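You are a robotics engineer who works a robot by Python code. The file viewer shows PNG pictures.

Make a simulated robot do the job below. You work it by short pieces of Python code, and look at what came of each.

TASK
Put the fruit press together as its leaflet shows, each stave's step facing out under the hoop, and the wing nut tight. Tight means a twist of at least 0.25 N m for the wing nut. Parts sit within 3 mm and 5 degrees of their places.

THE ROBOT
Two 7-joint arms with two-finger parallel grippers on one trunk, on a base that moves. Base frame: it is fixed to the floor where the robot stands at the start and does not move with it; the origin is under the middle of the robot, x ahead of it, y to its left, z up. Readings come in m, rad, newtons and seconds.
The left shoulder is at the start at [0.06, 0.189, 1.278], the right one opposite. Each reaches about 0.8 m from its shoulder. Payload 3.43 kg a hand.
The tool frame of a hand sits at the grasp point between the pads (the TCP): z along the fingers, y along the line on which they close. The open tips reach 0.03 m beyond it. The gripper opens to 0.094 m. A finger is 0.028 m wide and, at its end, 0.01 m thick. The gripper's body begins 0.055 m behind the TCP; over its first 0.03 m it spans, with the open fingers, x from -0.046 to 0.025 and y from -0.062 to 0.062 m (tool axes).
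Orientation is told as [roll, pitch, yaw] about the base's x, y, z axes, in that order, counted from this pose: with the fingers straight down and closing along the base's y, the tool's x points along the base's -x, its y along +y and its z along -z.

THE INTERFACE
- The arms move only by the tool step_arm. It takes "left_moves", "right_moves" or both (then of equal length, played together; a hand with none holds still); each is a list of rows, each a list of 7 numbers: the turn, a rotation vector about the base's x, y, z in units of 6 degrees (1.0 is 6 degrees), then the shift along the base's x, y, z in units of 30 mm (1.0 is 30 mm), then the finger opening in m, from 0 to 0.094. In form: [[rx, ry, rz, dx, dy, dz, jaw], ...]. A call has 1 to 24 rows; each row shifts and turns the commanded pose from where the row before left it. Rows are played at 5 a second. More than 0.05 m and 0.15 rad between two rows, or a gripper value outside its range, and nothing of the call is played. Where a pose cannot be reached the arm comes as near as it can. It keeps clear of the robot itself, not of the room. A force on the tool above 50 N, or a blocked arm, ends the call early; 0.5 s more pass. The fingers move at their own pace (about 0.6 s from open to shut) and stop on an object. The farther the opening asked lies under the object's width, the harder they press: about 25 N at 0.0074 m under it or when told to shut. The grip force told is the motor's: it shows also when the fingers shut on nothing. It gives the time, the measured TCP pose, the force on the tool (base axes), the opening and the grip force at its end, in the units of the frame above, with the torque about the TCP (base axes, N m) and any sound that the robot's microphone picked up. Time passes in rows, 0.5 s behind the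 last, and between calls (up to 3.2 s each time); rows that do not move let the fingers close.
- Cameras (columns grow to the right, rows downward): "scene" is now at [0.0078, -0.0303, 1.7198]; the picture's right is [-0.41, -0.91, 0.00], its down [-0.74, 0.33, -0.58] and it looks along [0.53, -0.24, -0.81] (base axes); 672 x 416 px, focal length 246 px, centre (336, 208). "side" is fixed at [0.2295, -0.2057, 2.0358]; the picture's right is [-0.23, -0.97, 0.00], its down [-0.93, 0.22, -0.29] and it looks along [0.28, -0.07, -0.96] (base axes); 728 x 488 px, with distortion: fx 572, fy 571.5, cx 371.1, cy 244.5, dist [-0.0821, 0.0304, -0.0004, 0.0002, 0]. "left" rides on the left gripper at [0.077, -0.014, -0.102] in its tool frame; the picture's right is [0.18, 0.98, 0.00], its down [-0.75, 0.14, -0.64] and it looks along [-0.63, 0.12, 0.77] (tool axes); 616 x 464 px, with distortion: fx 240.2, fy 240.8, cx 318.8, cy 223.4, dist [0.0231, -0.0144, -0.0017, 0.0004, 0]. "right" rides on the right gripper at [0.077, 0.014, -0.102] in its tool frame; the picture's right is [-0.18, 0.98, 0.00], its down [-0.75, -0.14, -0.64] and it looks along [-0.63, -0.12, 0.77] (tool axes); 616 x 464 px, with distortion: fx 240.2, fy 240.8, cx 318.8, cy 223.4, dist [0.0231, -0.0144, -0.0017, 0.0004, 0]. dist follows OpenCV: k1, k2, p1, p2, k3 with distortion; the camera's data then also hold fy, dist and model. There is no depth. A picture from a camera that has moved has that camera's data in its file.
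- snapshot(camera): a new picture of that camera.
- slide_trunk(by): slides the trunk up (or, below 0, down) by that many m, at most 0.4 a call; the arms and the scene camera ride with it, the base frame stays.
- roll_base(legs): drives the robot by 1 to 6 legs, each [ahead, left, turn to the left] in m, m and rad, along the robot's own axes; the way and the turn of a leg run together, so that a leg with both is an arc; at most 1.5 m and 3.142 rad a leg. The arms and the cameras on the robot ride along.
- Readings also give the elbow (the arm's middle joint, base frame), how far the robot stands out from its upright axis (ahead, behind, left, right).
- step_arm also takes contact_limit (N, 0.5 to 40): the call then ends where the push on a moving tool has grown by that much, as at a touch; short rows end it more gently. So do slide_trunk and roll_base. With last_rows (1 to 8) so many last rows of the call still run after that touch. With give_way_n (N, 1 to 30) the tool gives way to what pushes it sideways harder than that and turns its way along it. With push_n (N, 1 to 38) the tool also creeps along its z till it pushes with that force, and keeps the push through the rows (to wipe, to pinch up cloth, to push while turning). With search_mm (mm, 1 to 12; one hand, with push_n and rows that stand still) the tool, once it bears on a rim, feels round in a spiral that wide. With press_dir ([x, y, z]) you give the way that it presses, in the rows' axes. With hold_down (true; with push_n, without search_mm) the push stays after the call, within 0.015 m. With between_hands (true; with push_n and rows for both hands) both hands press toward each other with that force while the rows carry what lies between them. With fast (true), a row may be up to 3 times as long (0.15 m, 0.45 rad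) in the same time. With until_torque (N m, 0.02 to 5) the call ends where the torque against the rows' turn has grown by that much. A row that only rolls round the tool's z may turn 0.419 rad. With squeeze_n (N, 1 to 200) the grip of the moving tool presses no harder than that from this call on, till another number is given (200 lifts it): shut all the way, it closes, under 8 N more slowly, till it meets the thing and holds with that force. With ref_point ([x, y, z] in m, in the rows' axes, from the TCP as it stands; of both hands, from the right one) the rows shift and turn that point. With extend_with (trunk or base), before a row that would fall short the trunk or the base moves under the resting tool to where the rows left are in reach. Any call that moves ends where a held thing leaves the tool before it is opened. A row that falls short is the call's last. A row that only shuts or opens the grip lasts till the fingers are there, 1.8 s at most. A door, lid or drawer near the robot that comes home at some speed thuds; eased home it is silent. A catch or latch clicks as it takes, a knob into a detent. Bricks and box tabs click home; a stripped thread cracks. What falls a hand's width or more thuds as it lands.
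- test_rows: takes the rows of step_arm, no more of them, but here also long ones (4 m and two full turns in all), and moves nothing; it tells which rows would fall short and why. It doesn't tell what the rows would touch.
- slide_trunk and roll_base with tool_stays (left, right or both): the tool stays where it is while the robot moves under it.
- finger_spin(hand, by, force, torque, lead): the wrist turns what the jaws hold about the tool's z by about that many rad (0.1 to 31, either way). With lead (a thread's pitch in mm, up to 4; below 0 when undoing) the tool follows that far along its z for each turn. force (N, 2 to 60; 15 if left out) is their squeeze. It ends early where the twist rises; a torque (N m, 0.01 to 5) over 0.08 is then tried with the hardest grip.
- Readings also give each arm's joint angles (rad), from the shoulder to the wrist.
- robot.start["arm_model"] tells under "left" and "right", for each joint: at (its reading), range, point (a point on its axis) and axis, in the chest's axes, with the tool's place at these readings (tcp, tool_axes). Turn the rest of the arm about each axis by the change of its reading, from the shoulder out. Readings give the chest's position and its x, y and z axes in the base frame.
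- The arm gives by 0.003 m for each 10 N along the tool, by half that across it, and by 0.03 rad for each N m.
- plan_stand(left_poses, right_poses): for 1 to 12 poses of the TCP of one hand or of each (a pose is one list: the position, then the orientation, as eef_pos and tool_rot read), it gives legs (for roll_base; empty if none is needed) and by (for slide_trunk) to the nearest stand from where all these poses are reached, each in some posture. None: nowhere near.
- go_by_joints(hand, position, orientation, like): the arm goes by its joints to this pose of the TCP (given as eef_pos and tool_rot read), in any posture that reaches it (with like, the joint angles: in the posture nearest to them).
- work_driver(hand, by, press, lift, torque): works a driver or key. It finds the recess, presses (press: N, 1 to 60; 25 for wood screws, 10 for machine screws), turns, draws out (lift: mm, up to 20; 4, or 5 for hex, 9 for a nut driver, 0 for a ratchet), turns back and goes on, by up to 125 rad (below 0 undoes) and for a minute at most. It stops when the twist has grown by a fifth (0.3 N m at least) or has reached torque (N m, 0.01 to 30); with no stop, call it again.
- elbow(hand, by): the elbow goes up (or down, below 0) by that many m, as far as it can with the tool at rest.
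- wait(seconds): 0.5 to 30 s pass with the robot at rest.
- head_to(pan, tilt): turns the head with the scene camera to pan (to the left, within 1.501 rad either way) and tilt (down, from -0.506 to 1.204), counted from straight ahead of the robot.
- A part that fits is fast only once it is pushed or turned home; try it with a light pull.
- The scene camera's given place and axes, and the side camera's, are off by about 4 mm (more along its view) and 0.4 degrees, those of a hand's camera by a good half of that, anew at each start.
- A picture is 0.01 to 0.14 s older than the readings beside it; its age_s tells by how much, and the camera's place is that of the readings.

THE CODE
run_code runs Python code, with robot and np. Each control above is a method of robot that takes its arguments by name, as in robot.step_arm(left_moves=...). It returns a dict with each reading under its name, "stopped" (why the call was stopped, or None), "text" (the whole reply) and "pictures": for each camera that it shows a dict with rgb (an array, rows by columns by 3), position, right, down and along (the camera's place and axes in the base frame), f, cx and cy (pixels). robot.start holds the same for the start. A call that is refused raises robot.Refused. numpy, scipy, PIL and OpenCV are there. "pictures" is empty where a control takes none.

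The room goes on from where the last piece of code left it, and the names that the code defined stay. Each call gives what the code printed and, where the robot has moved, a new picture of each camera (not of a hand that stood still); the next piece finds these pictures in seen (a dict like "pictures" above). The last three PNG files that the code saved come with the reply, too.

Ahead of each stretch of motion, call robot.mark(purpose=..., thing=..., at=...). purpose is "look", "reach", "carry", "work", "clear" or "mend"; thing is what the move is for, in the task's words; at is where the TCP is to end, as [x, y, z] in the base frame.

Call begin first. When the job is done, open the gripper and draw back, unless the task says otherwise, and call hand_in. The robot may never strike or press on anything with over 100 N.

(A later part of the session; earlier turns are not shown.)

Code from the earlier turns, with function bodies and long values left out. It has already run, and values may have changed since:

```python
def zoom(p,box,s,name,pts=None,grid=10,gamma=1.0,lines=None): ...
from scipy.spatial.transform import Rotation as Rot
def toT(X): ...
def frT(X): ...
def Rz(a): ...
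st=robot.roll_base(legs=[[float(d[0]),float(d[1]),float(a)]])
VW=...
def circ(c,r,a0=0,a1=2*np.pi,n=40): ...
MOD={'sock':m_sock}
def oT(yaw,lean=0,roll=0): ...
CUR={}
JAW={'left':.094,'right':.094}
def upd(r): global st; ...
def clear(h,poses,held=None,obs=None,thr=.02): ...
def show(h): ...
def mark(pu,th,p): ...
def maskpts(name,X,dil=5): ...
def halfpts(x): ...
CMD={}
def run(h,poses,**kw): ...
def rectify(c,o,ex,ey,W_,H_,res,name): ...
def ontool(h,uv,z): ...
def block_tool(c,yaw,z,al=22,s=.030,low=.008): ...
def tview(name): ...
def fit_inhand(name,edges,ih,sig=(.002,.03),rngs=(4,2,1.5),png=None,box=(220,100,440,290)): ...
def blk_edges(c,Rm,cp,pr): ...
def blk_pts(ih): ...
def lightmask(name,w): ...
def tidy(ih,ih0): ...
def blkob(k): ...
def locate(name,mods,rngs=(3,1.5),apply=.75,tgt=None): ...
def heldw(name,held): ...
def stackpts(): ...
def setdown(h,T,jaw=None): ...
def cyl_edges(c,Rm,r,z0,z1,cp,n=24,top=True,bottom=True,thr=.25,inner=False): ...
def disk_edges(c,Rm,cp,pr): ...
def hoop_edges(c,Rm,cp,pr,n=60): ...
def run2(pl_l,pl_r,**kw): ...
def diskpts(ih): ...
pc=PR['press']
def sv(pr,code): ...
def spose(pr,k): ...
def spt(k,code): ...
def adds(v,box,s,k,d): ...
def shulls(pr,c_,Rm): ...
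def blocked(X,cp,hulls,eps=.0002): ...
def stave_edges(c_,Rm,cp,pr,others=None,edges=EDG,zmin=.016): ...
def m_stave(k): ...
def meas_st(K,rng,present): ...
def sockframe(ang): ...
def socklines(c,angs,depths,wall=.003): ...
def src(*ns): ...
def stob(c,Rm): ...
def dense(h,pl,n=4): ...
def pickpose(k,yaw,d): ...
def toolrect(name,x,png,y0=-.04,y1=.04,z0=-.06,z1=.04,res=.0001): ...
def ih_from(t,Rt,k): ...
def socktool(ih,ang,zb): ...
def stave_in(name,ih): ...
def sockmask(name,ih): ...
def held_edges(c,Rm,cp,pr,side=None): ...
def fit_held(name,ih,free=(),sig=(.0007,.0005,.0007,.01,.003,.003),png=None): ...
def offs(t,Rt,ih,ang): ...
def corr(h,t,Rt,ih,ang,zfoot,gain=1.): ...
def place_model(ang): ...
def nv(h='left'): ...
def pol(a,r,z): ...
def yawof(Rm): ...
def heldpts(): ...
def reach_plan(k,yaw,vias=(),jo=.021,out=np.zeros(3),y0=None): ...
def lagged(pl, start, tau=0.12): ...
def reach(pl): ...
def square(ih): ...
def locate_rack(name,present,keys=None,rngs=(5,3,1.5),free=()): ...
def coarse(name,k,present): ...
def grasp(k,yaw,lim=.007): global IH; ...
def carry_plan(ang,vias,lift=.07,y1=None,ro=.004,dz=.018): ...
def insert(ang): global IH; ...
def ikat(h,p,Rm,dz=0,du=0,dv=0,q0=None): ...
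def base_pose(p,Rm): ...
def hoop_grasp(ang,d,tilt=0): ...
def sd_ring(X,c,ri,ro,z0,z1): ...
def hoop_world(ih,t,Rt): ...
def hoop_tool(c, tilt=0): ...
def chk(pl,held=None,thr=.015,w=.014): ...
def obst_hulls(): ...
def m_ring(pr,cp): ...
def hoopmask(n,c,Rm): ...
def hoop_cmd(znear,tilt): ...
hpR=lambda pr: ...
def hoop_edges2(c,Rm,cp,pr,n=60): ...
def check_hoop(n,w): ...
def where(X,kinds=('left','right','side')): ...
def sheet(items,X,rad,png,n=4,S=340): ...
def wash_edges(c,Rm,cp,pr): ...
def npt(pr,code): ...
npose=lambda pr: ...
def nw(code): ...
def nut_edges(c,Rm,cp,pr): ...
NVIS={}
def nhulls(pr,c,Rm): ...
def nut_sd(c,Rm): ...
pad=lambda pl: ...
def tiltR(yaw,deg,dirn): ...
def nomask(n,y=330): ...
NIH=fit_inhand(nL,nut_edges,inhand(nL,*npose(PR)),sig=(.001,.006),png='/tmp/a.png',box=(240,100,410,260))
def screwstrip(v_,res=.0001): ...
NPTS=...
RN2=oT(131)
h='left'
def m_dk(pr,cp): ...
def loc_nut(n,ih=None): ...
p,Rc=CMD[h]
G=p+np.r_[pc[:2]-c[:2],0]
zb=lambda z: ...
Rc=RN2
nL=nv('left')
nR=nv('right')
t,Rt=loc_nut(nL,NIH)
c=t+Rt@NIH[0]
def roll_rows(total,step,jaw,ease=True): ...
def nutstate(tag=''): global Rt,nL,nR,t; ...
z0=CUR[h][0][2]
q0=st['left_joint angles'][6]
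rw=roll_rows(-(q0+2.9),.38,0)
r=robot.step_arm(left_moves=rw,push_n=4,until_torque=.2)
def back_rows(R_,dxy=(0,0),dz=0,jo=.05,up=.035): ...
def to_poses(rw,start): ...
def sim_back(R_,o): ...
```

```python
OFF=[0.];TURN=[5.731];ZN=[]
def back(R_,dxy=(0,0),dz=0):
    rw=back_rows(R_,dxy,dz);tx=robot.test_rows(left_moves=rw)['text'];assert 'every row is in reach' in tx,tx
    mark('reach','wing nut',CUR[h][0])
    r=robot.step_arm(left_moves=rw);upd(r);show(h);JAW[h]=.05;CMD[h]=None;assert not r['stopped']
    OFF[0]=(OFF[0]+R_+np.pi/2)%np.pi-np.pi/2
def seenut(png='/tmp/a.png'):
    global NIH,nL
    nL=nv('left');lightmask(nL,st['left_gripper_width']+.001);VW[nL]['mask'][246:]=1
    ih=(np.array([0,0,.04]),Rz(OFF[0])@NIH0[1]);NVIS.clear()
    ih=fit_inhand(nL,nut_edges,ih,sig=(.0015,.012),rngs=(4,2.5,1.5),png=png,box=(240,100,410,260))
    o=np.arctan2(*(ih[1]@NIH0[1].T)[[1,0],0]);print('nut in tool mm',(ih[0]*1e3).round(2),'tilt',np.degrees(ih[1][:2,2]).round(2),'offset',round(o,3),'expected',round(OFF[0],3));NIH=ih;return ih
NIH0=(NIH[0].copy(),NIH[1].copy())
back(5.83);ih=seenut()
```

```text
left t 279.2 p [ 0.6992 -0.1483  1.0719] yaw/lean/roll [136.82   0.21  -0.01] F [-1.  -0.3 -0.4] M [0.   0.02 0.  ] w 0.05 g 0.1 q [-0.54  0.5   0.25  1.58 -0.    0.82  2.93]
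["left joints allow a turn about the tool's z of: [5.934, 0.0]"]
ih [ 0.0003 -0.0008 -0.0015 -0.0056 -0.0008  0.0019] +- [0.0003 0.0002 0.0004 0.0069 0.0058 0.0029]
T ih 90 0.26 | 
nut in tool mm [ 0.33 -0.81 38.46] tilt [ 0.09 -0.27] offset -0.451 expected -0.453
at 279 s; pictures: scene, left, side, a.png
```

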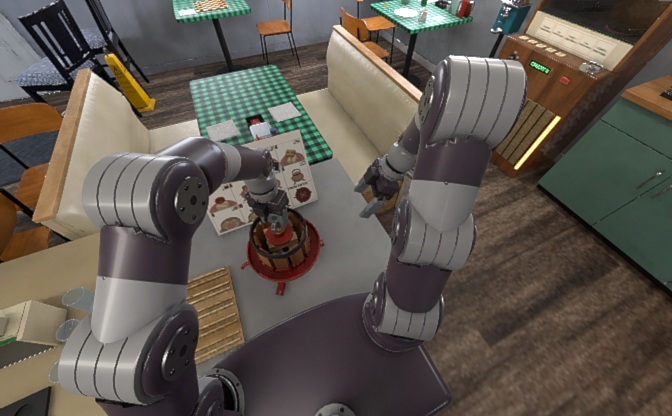

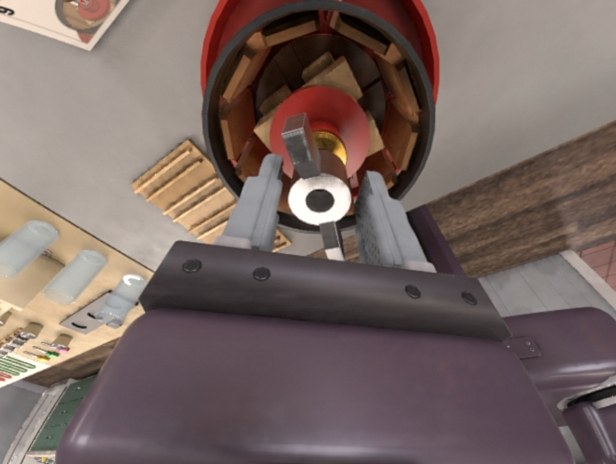

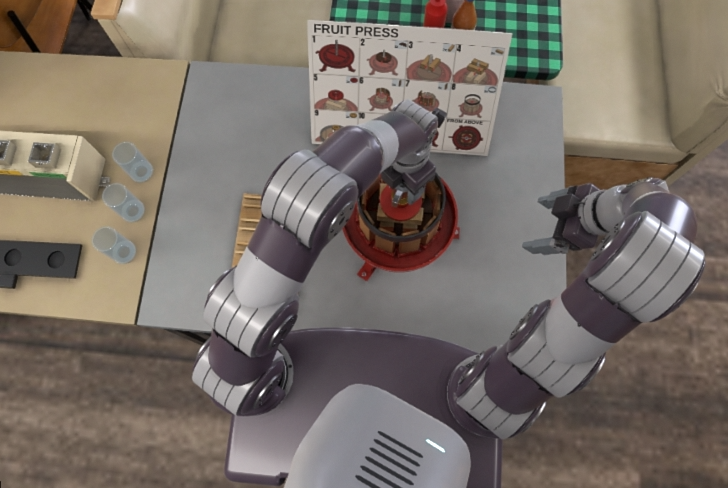

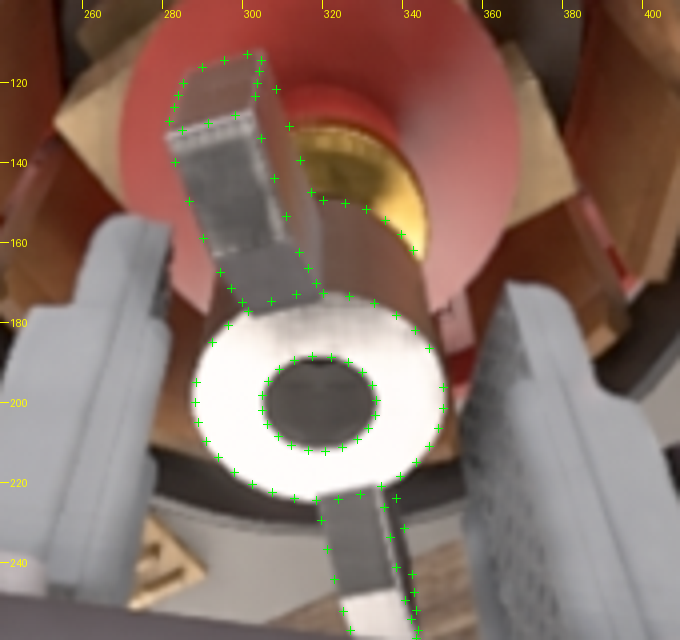

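```python
print(OFF, CMD, JAW)
show('left')
print({k:v for k,v in st.items() if k.startswith('left') or k in('time',)})
```

```text
[-0.45318530717958616] {'right': (array([ 0.6247, -0.3996,  1.1099]), array([[-0.2747, -0.9513,  0.1396],
       [-0.8475,  0.3082,  0.4322],
       [-0.4542,  0.0004, -0.8909]])), 'left': None} {'left': 0.05, 'right': 0.08}
left t 279.2 p [ 0.6992 -0.1483  1.0719] yaw/lean/roll [136.82   0.21  -0.01] F [-1.  -0.3 -0.4] M [0.   0.02 0.  ] w 0.05 g 0.1 q [-0.54  0.5   0.25  1.58 -0.    0.82  2.93]
["left joints allow a turn about the tool's z of: [5.934, 0.0]"]
{'left_eef_pos': [0.6213, -0.3553, 1.0717], 'left_tool_rot': [0.0, -0.003, 2.079], 'left_contact_force': [-1.0, 0.0, -0.4], 'left_wrist_torque': [0.01, 0.02, 0.0], 'left_gripper_width': 0.05, 'left_grasp_force': 0.1, 'left_joint angles': [-0.539, 0.499, 0.246, 1.583, -0.002, 0.815, 2.932], 'left_elbow': [0.4764, -0.1877, 1.4412], "left joints allow a turn about the tool's z of": [5.934, 0.0]}
at 279 s; pictures: none, as the robot has not moved
```

```python
h='left'
def closenut():
    d=CUR[h][1]@np.array([NIH[0][0],NIH[0][1],0.]);d[2]=0
    if np.linalg.norm(d)>.002:d*=.002/np.linalg.norm(d)
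    mark('reach','wing nut',CUR[h][0]+d)
    r=robot.step_arm(left_moves=[[0,0,0]+[float(x) for x in frT(d)/.03]+[0.0]]);upd(r);show(h);JAW[h]=0;CMD[h]=None
def stroke(tq=.25,step=.38):
    q7=st['left_joint angles'][6];tot=q7+2.9
    mark('work','wing nut',CUR[h][0]-np.array([0,0,.006*tot/2/np.pi]))
    r=robot.step_arm(left_moves=roll_rows(-tot,step,0),push_n=4,until_torque=tq);upd(r);show(h);CMD[h]=None
    print('turned',q7-st['left_joint angles'][6])
print(frT(np.zeros(3)),NIH[0])
closenut()
```

```text
[0. 0. 0.] [ 0.0003 -0.0008  0.0385]
left t 280.1 p [ 0.7    -0.1476  1.073 ] yaw/lean/roll [136.91   0.01  -0.11] F [-1.3  2.4  0.2] M [-0.04 -0.05 -0.01] w 0.0357 g 25.4 q [-0.54  0.5   0.25  1.58 -0.    0.81  2.93]
["left joints allow a turn about the tool's z of: [5.934, 0.0]"]
at 280 s; pictures: scene, left, side
```

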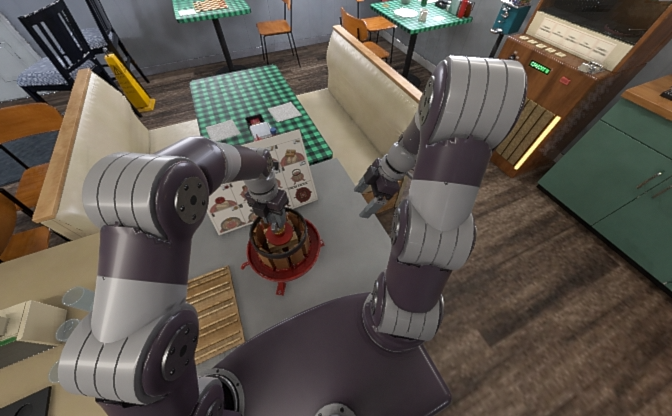

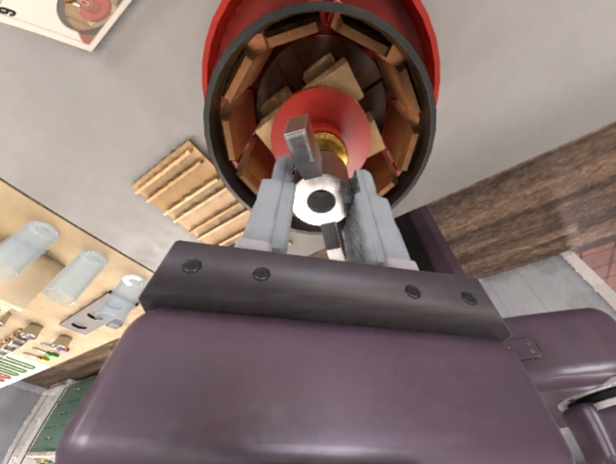

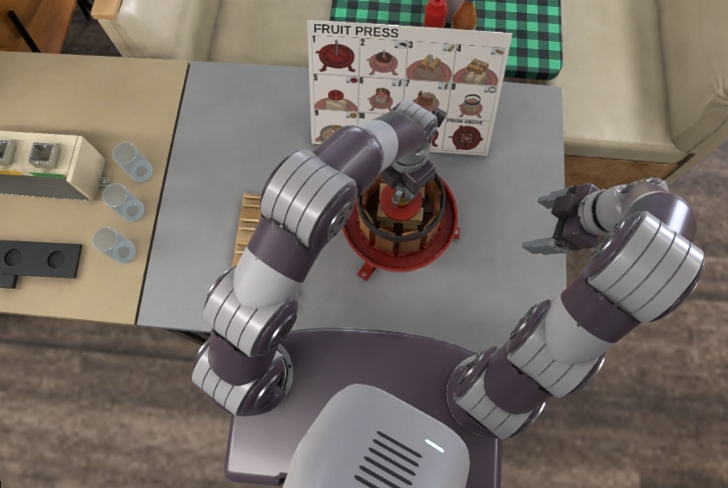

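```python
stroke(.2)
nutstate('s2')
```

```text
left t 284.0 p [ 0.6999 -0.1469  1.0665] yaw/lean/roll [162.38   0.01  -0.14] F [-2.3  2.4  4.2] M [-0.02  0.02  0.06] w 0.0357 g 25.1 q [-0.54  0.49  0.3   1.55 -0.    0.81 -2.91]
["left joints allow a turn about the tool's z of: [0.0, -5.76]"]
turned 5.84
located [ 0.6997 -0.1475  1.0653] [162.38   0.07  -0.09] vs read [-0.2 -0.6 -1.2] Lx73 dk 24 0.17 | Lx73 hp 22 0.50 | 
s2    nut off [1.51 0.43] z 1.0268 tilt [0.21 0.12]
at 284 s; pictures: scene, left, side, b.png
```

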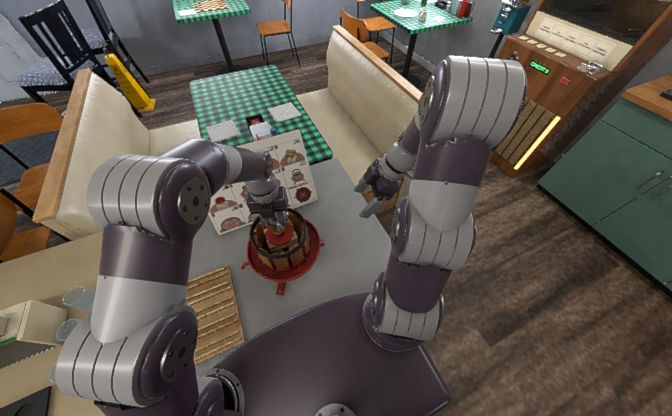

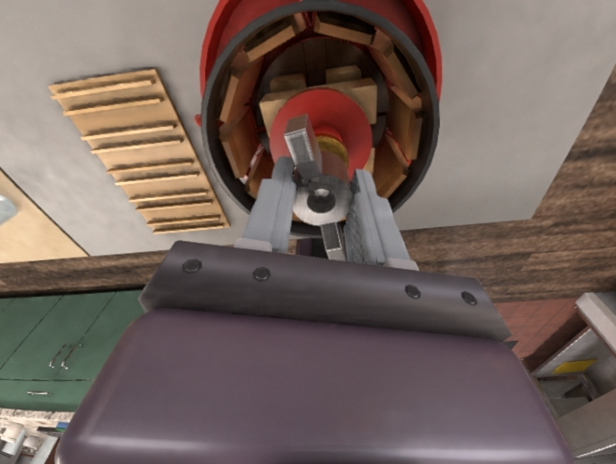

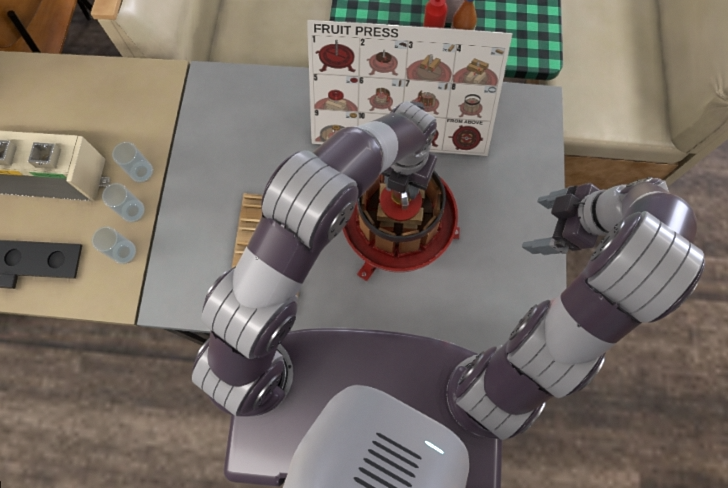

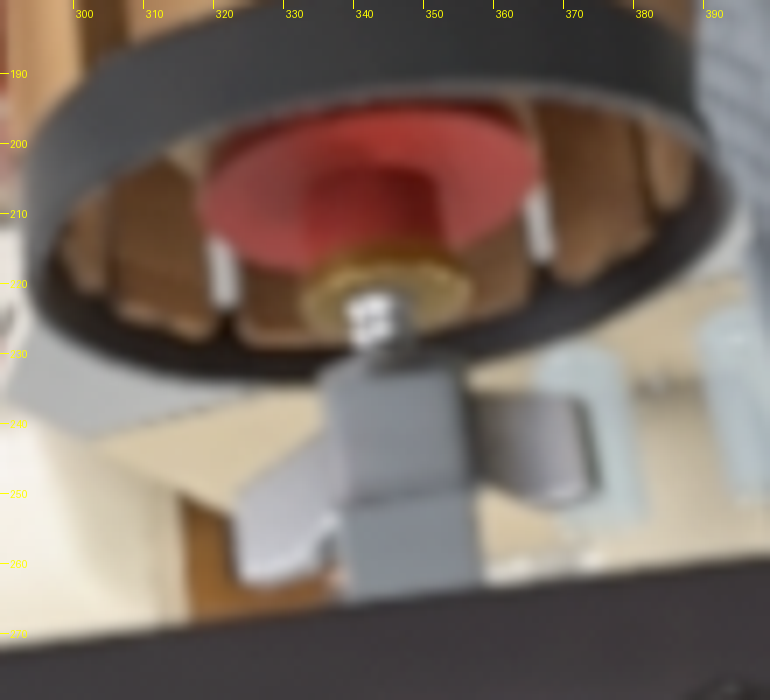

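```python
back(4.04,(-.0002,.0003),.001)
seenut()
```

```text
left t 288.0 p [ 0.7008 -0.1472  1.0672] yaw/lean/roll [33.69  0.02  0.33] F [0.4 0.1 0.3] M [ 0.03  0.01 -0.01] w 0.0508 g 0.2 q [-0.54  0.48  0.32  1.53 -0.    0.81  1.14]
["left joints allow a turn about the tool's z of: [4.014, -1.745]"]
ih [ 0.0016  0.0007 -0.002  -0.0017  0.0038  0.0034] +- [0.0002 0.0002 0.0003 0.0065 0.0049 0.0035]
T ih 95 0.16 | 
nut in tool mm [ 1.62  0.72 38.01] tilt [-0.24 -0.03] offset 0.449 expected 0.445
at 288 s; pictures: scene, left, side, a.png
```

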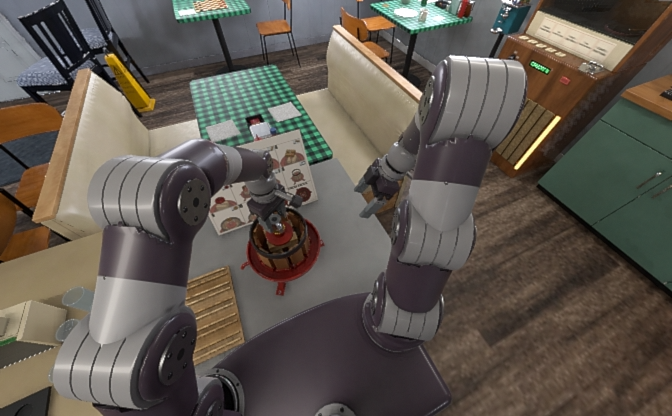

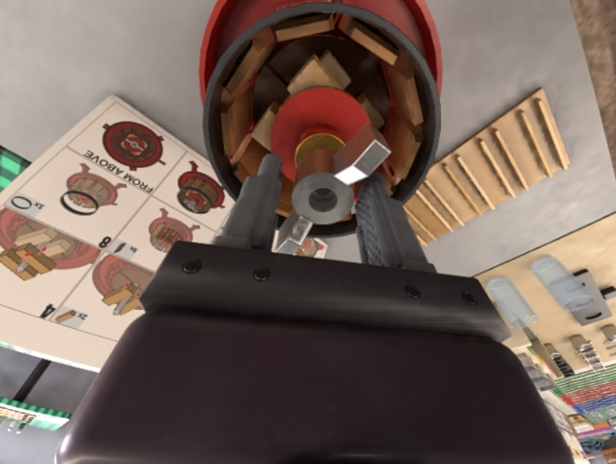

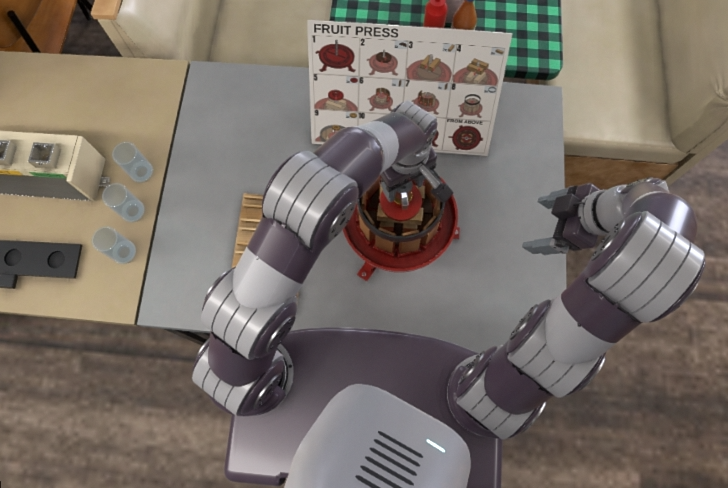

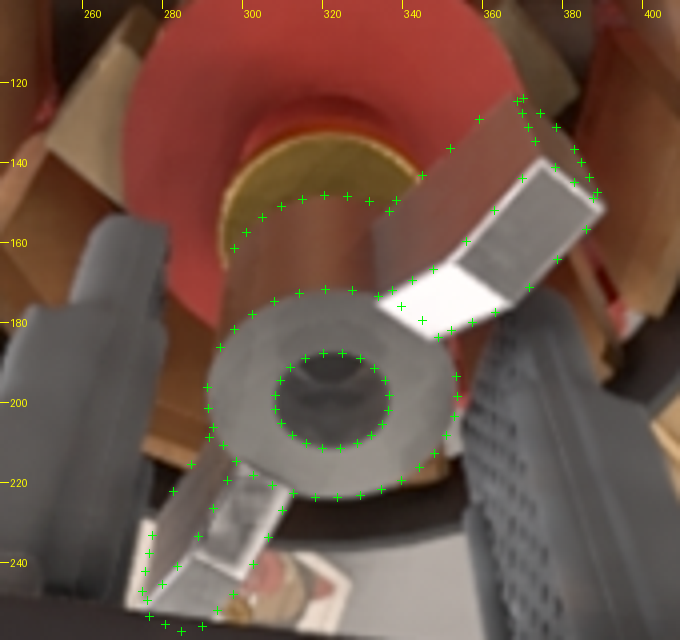

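```python
closenut()
assert abs(st['left_gripper_width']-.0357)<.001 and not st['stopped']
seenut()
stroke(.2)
nutstate('s3')
```

```text
left t 288.6 p [ 0.6991 -0.148   1.0663] yaw/lean/roll [34.22  0.07  0.34] F [2.2 2.6 0.3] M [ 0.01 -0.03 -0.01] w 0.0357 g 25.2 q [-0.54  0.47  0.33  1.54 -0.    0.81  1.15]
["left joints allow a turn about the tool's z of: [4.014, -1.745]"]
ih [ 0.0005 -0.0002 -0.002   0.004   0.0044 -0.0029] +- [0.0002 0.0002 0.0003 0.0065 0.0047 0.0041]
T ih 81 0.16 | 
nut in tool mm [ 0.54 -0.17 38.01] tilt [-0.27  0.3 ] offset 0.442 expected 0.445
left t 291.5 p [ 0.6979 -0.1466  1.0629] yaw/lean/roll [162.25  -0.07  -0.08] F [1.1 4.2 2.1] M [-0.08 -0.07  0.04] w 0.0347 g 24.6 q [-0.54  0.46  0.35  1.53 -0.    0.8  -2.91]
["left joints allow a turn about the tool's z of: [0.0, -5.76]"]
turned 4.053
located [ 0.6964 -0.1468  1.061 ] [162.24  -0.09  -0.06] vs read [-1.5 -0.2 -1.9] Lx77 dk 13 0.72 | Lx77 hp 39 0.23 | 
s3    nut off [-1.6   0.41] z 1.023 tilt [-0.45 -0.23]
at 291 s; pictures: scene, left, side, a.png, b.png
```

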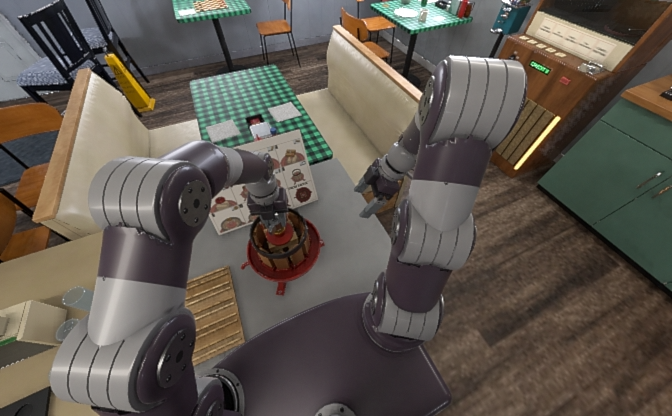

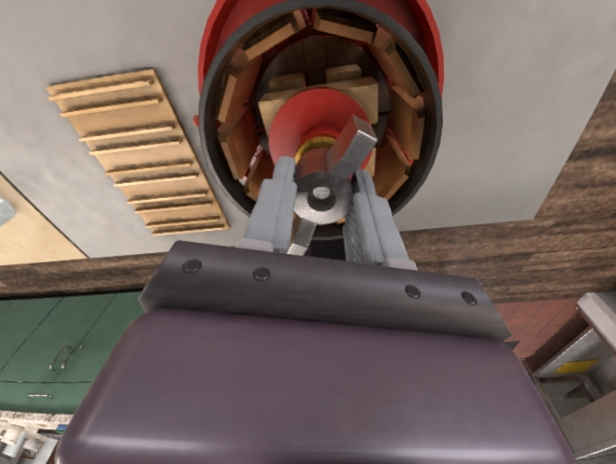

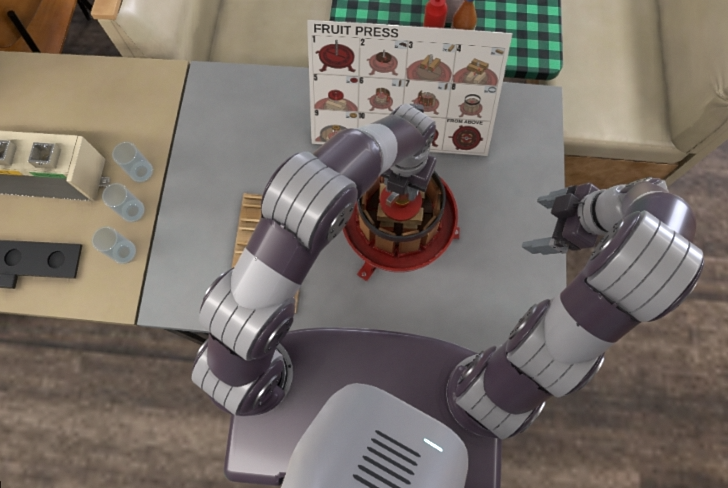

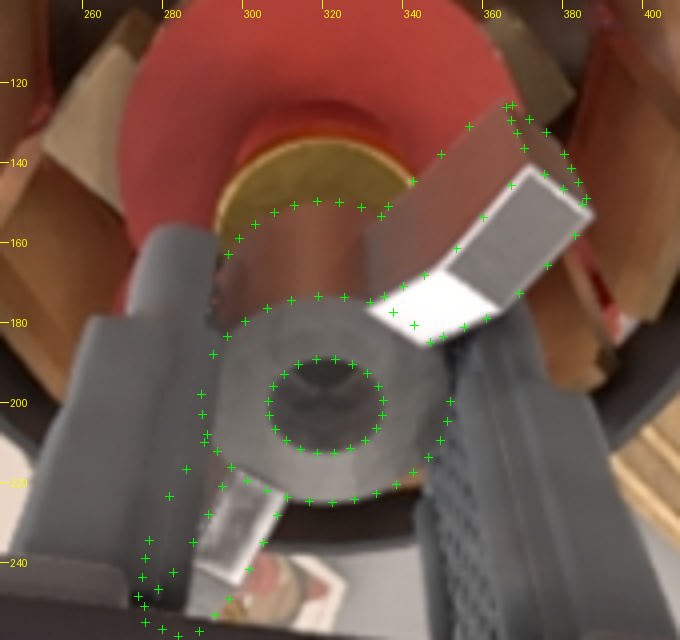

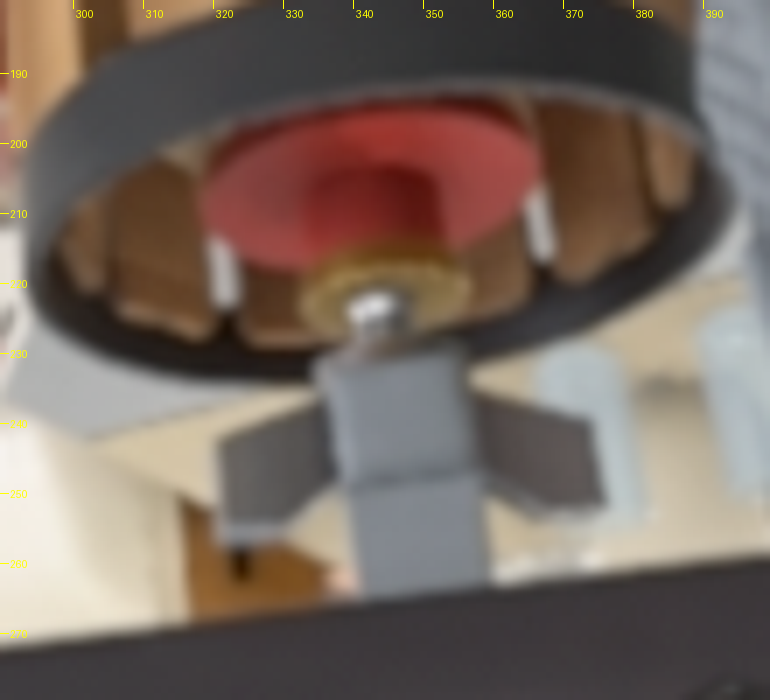

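```python
back(5.83,(.0008,0),.0008)
seenut()
```

```text
left t 296.5 p [ 0.6996 -0.1487  1.0615] yaw/lean/roll [136.12   0.03   0.17] F [ 0.2  0.8 -0.8] M [-0.01 -0.06  0.  ] w 0.0496 g 0.1 q [-0.54  0.46  0.38  1.5   0.    0.81  2.92]
["left joints allow a turn about the tool's z of: [5.934, 0.0]"]
ih [-0.0001 -0.001  -0.0021  0.0004  0.0025  0.0173] +- [0.0004 0.0002 0.0004 0.0066 0.0067 0.004 ]
T ih 62 0.24 | 
nut in tool mm [-0.09 -0.99 37.89] tilt [-0.13  0.09] offset 0.009 expected -0.008
at 297 s; pictures: scene, left, side, a.png
```

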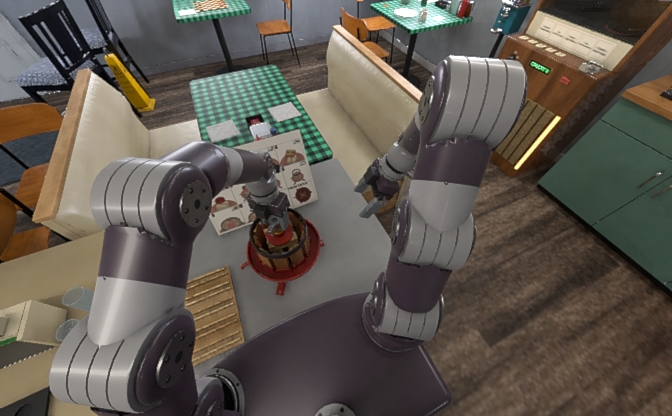

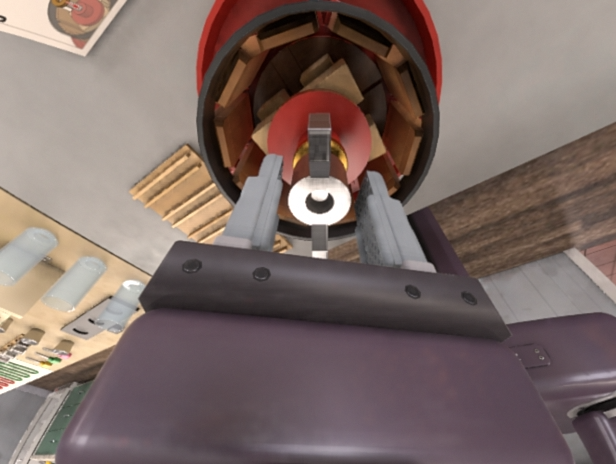

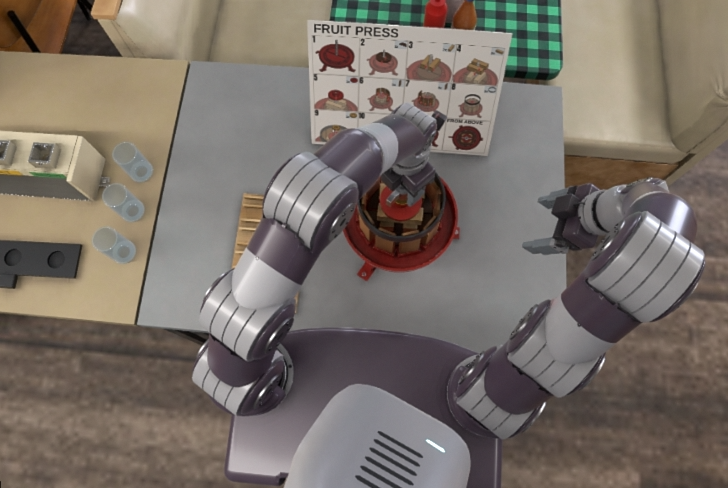

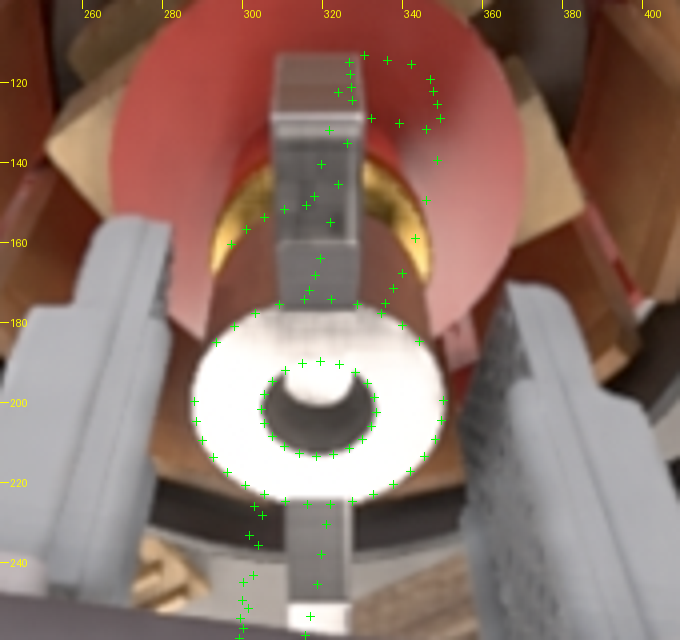

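```python
OFF[0]=-.18
seenut();
def setoff():
    o=np.arctan2(*(NIH[1]@NIH0[1].T)[[1,0],0]);OFF[0]=float(o)
setoff();print(OFF)
```

```text
ih [-0.0001 -0.0011 -0.0024 -0.0002 -0.0055 -0.0044] +- [0.0003 0.0002 0.0003 0.0064 0.0051 0.0026]
T ih 81 0.19 | 
nut in tool mm [-0.13 -1.06 37.62] tilt [0.34 0.06] offset -0.184 expected -0.18
[-0.1844434824743178]
at 297 s; pictures: a.png
```

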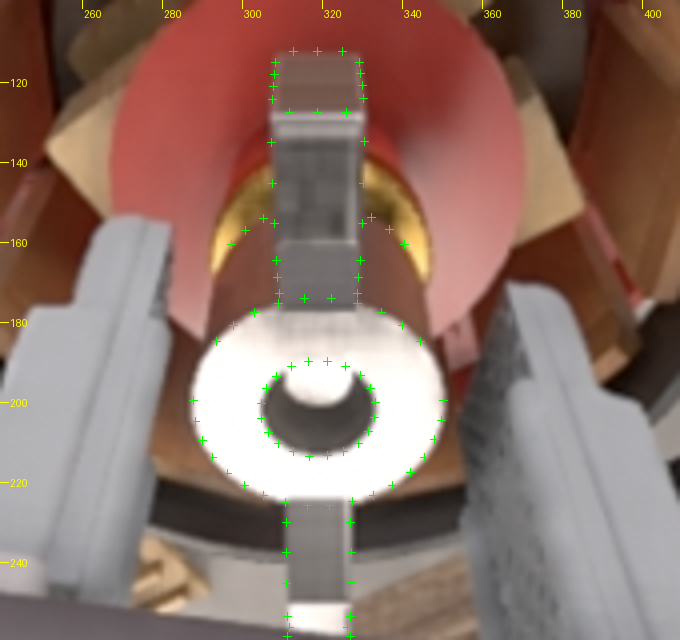

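```python
closenut()
assert .034<st['left_gripper_width']<.037 and not st['stopped']
stroke(.2)
seenut();setoff()
nutstate('s4')
```

```text
left t 297.4 p [ 0.6995 -0.1466  1.0617] yaw/lean/roll [136.14   0.22   0.14] F [ 0.4 -1.2 -0.1] M [-0.04 -0.03  0.03] w 0.0349 g 24.9 q [-0.53  0.45  0.38  1.51  0.    0.81  2.91]
["left joints allow a turn about the tool's z of: [5.934, 0.0]"]
left t 301.3 p [ 0.6994 -0.1471  1.0571] yaw/lean/roll [163.03   0.09   0.05] F [-1.1  2.   2.3] M [-0.    0.01  0.03] w 0.0346 g 24.0 q [-0.54  0.46  0.4   1.49  0.    0.8  -2.9 ]
["left joints allow a turn about the tool's z of: [0.0, -5.76]"]
turned 5.811999999999999
ih [ 0.0006 -0.0002 -0.0022  0.0044  0.0007 -0.0389] +- [0.0003 0.0002 0.0003 0.007  0.005  0.0045]
T ih 63 0.17 | 
nut in tool mm [ 0.64 -0.25 37.79] tilt [-0.01  0.32] offset -0.223 expected -0.184
located [ 0.6976 -0.1468  1.0551] [163.04   0.07   0.09] vs read [-1.8  0.4 -2. ] Lx82 dk 17 0.46 | Lx82 hp 41 0.26 | 
s4    nut off [-0.5   0.36] z 1.0173 tilt [-0.01 -0.24]
at 301 s; pictures: scene, left, side, a.png, b.png
```

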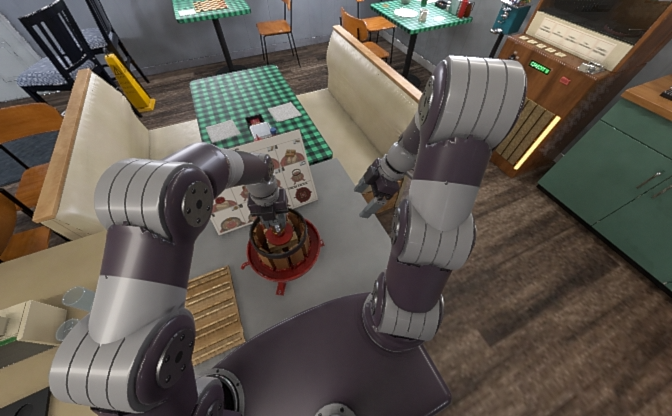

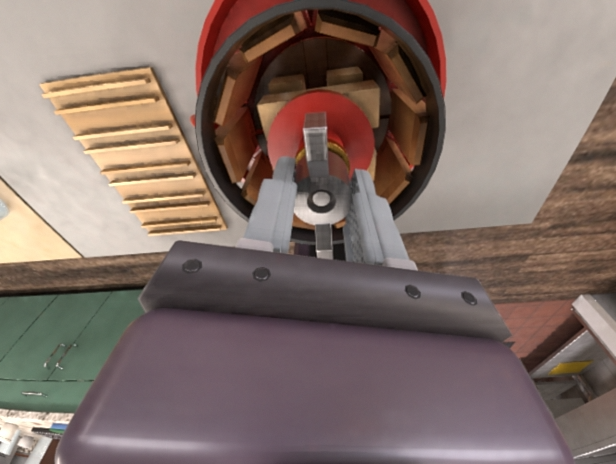

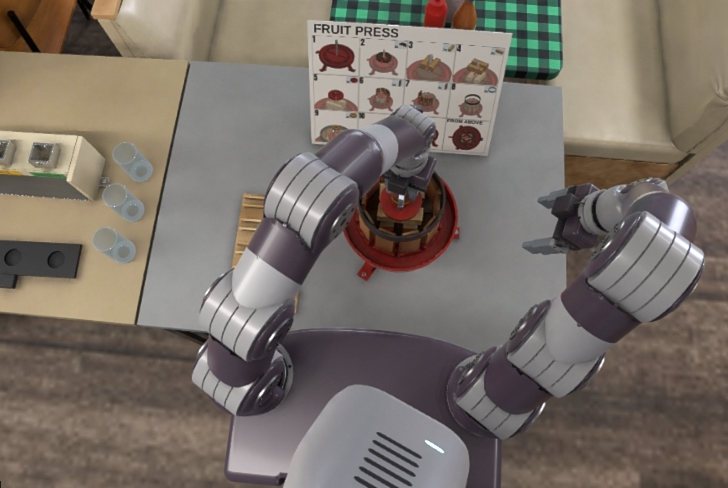

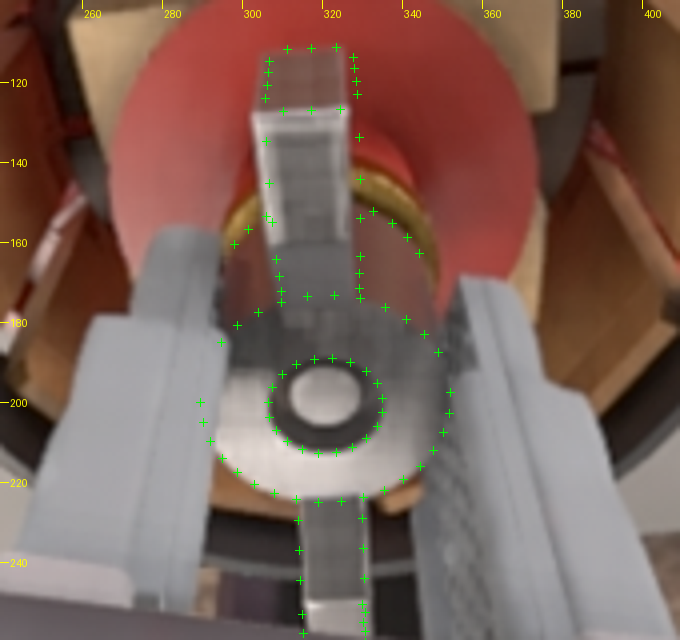

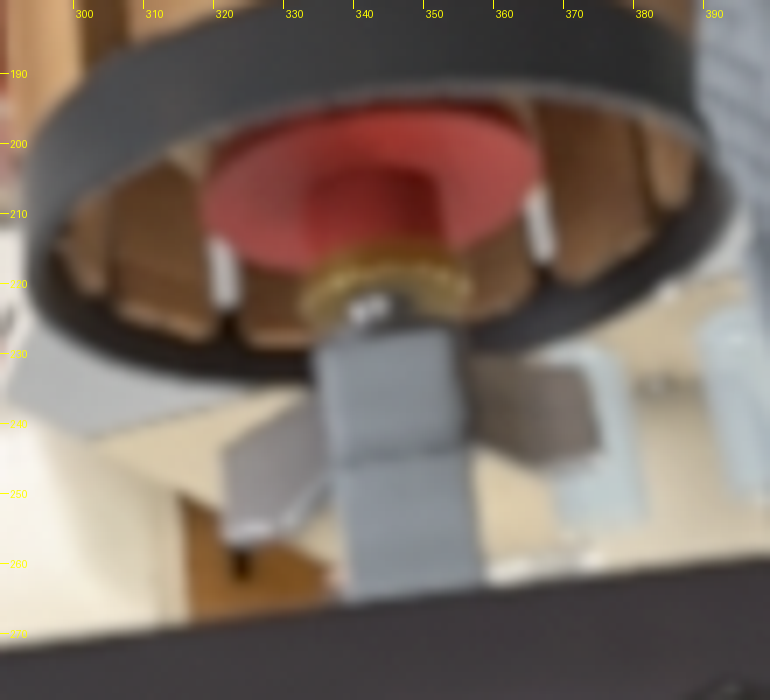

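```python
OFF[0]=-.255
back(3.66,(0,.0002),.0008)
seenut();setoff()
```

```text
left t 305.2 p [ 0.7009 -0.1485  1.0562] yaw/lean/roll [12.88 -0.23 -0.16] F [0.6 0.1 0.2] M [-0.03  0.02  0.05] w 0.0497 g 0.1 q [-0.53  0.45  0.41  1.49  0.    0.79  0.76]
["left joints allow a turn about the tool's z of: [3.665, -2.094]"]
ih [ 0.0008  0.0005 -0.0023  0.001  -0.0024  0.0116] +- [0.0003 0.0002 0.0003 0.0066 0.0051 0.0034]
T ih 93 0.20 | 
nut in tool mm [ 0.84  0.5  37.69] tilt [0.13 0.13] offset 0.275 expected 0.263
at 305 s; pictures: scene, left, side, a.png
```

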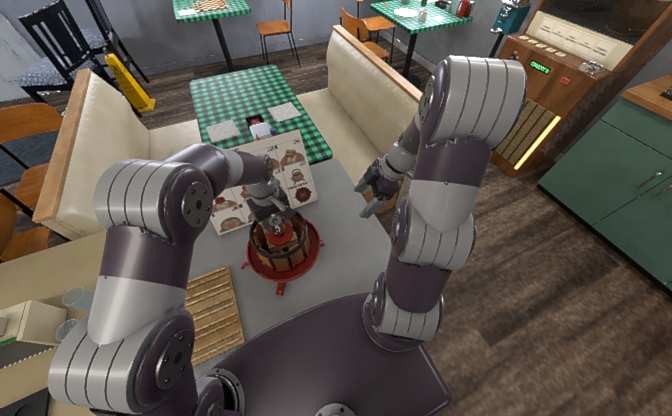

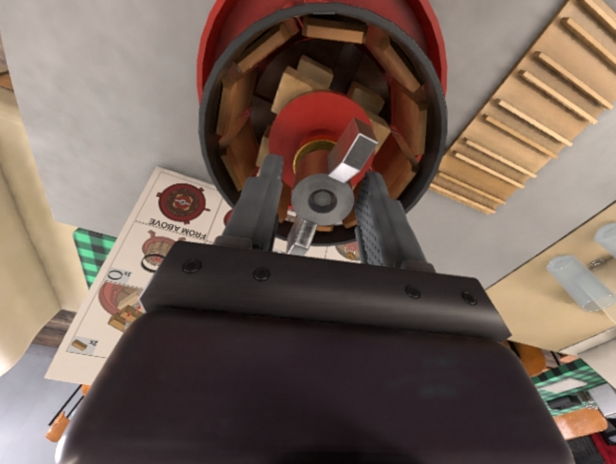

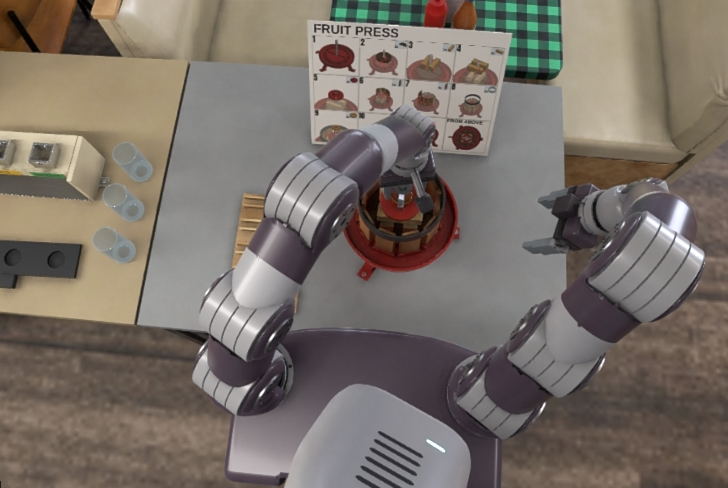

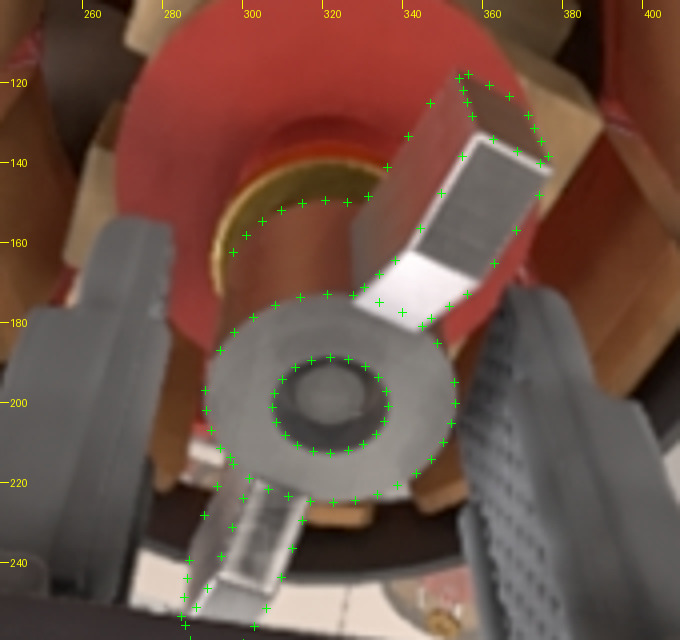

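```python
closenut()
assert .034<st['left_gripper_width']<.037 and not st['stopped']
stroke(.2)
seenut();setoff()
nutstate('s5')
```

```text
left t 305.8 p [ 0.7008 -0.1482  1.0557] yaw/lean/roll [12.88 -0.28 -0.1 ] F [ 2.9 -0.2  0.5] M [-0.04 -0.05  0.  ] w 0.0346 g 25.2 q [-0.53  0.45  0.41  1.49  0.    0.79  0.76]
["left joints allow a turn about the tool's z of: [3.665, -2.094]"]
left t 308.5 p [ 0.6987 -0.1472  1.0522] yaw/lean/roll [162.79  -0.14  -0.1 ] F [2.5 1.7 1.8] M [-0.03 -0.02  0.05] w 0.0347 g 25.7 q [-0.54  0.44  0.42  1.49 -0.    0.78 -2.9 ]
["left joints allow a turn about the tool's z of: [0.0, -5.76]"]
turned 3.658
ih [ 0.001  -0.0001 -0.0032  0.0016 -0.0034 -0.0011] +- [0.0003 0.0002 0.0003 0.0065 0.0058 0.0034]
T ih 76 0.19 | 
nut in tool mm [ 0.99 -0.08 36.8 ] tilt [0.19 0.16] offset 0.274 expected 0.275
located [ 0.697  -0.1469  1.0506] [162.79  -0.17  -0.06] vs read [-1.7  0.3 -1.6] Lx86 dk 12 0.56 | Lx86 hp 41 0.27 | 
s5    nut off [-0.58  0.07] z 1.0138 tilt [-0.05 -0.22]
at 309 s; pictures: scene, left, side, a.png, b.png
```

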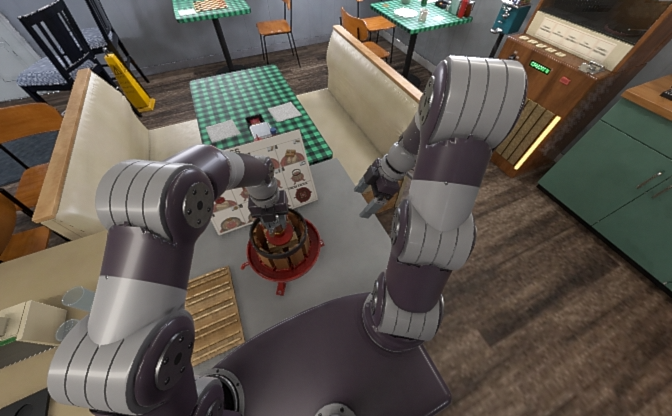

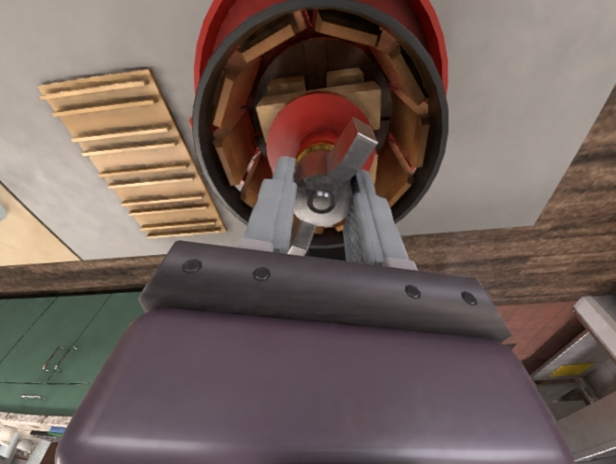

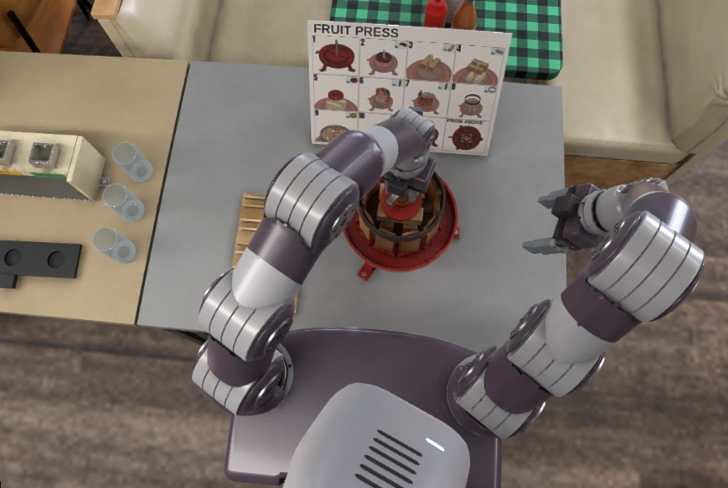

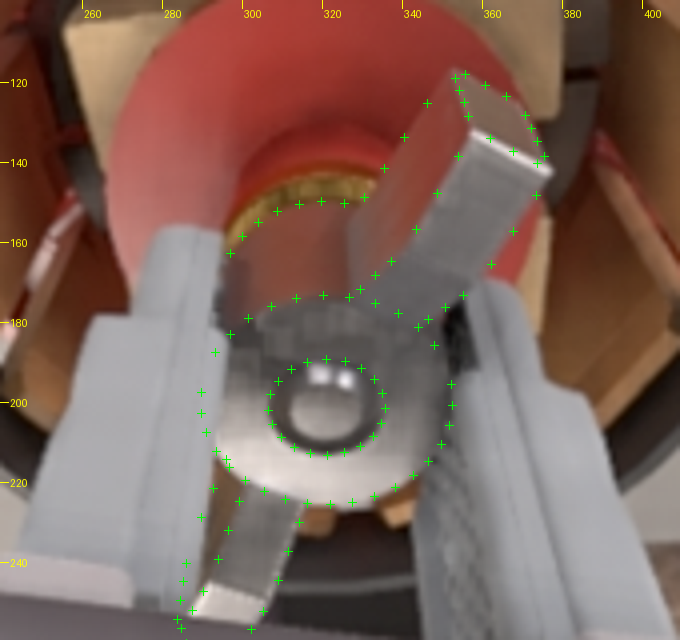

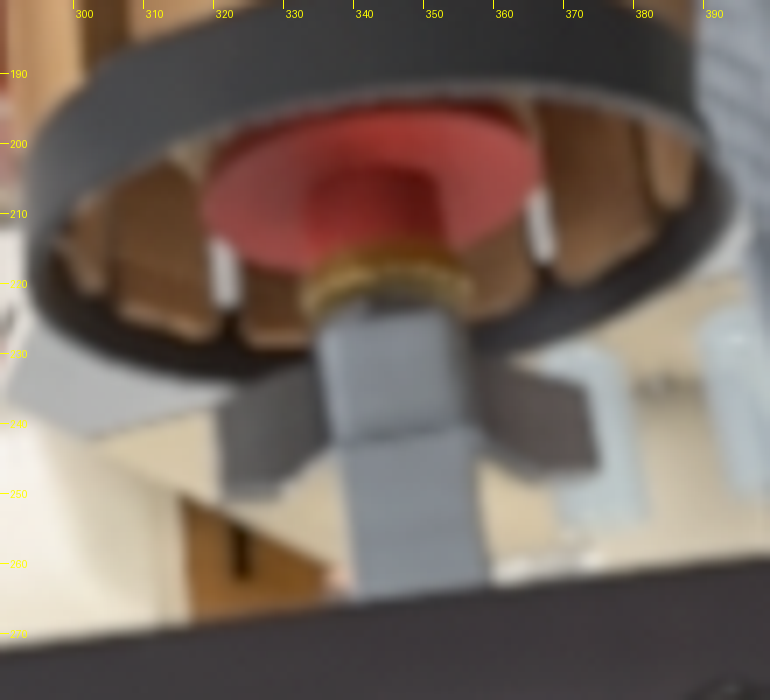

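```python
def back(R_,dxy=(0,0),dz=0,up=.038):
    rw=back_rows(R_,dxy,dz,up=up);tx=robot.test_rows(left_moves=rw)['text'];assert 'every row is in reach' in tx,tx
    mark('reach','wing nut',CUR[h][0])
    r=robot.step_arm(left_moves=rw);upd(r);show(h);JAW[h]=.05;CMD[h]=None;assert not r['stopped']
    OFF[0]=(OFF[0]+R_+np.pi/2)%np.pi-np.pi/2
back(5.76,(.0006,.0002),.002)
seenut();setoff()
```

```text
left t 313.3 p [ 0.6987 -0.1469  1.052 ] yaw/lean/roll [132.78   0.04   0.07] F [ 0.6 -1.   0.7] M [-0.02 -0.01 -0.01] w 0.0495 g 0.1 q [-0.53  0.44  0.43  1.48  0.    0.78  2.86]
["left joints allow a turn about the tool's z of: [5.76, 0.0]"]
ih [ 0.0013 -0.     -0.0035 -0.0058 -0.0019  0.0013] +- [0.0003 0.0002 0.0004 0.0059 0.006  0.0024]
T ih 89 0.20 | 
nut in tool mm [ 1.31 -0.05 36.52] tilt [ 0.14 -0.26] offset -0.248 expected -0.249
at 313 s; pictures: scene, left, side, a.png
```

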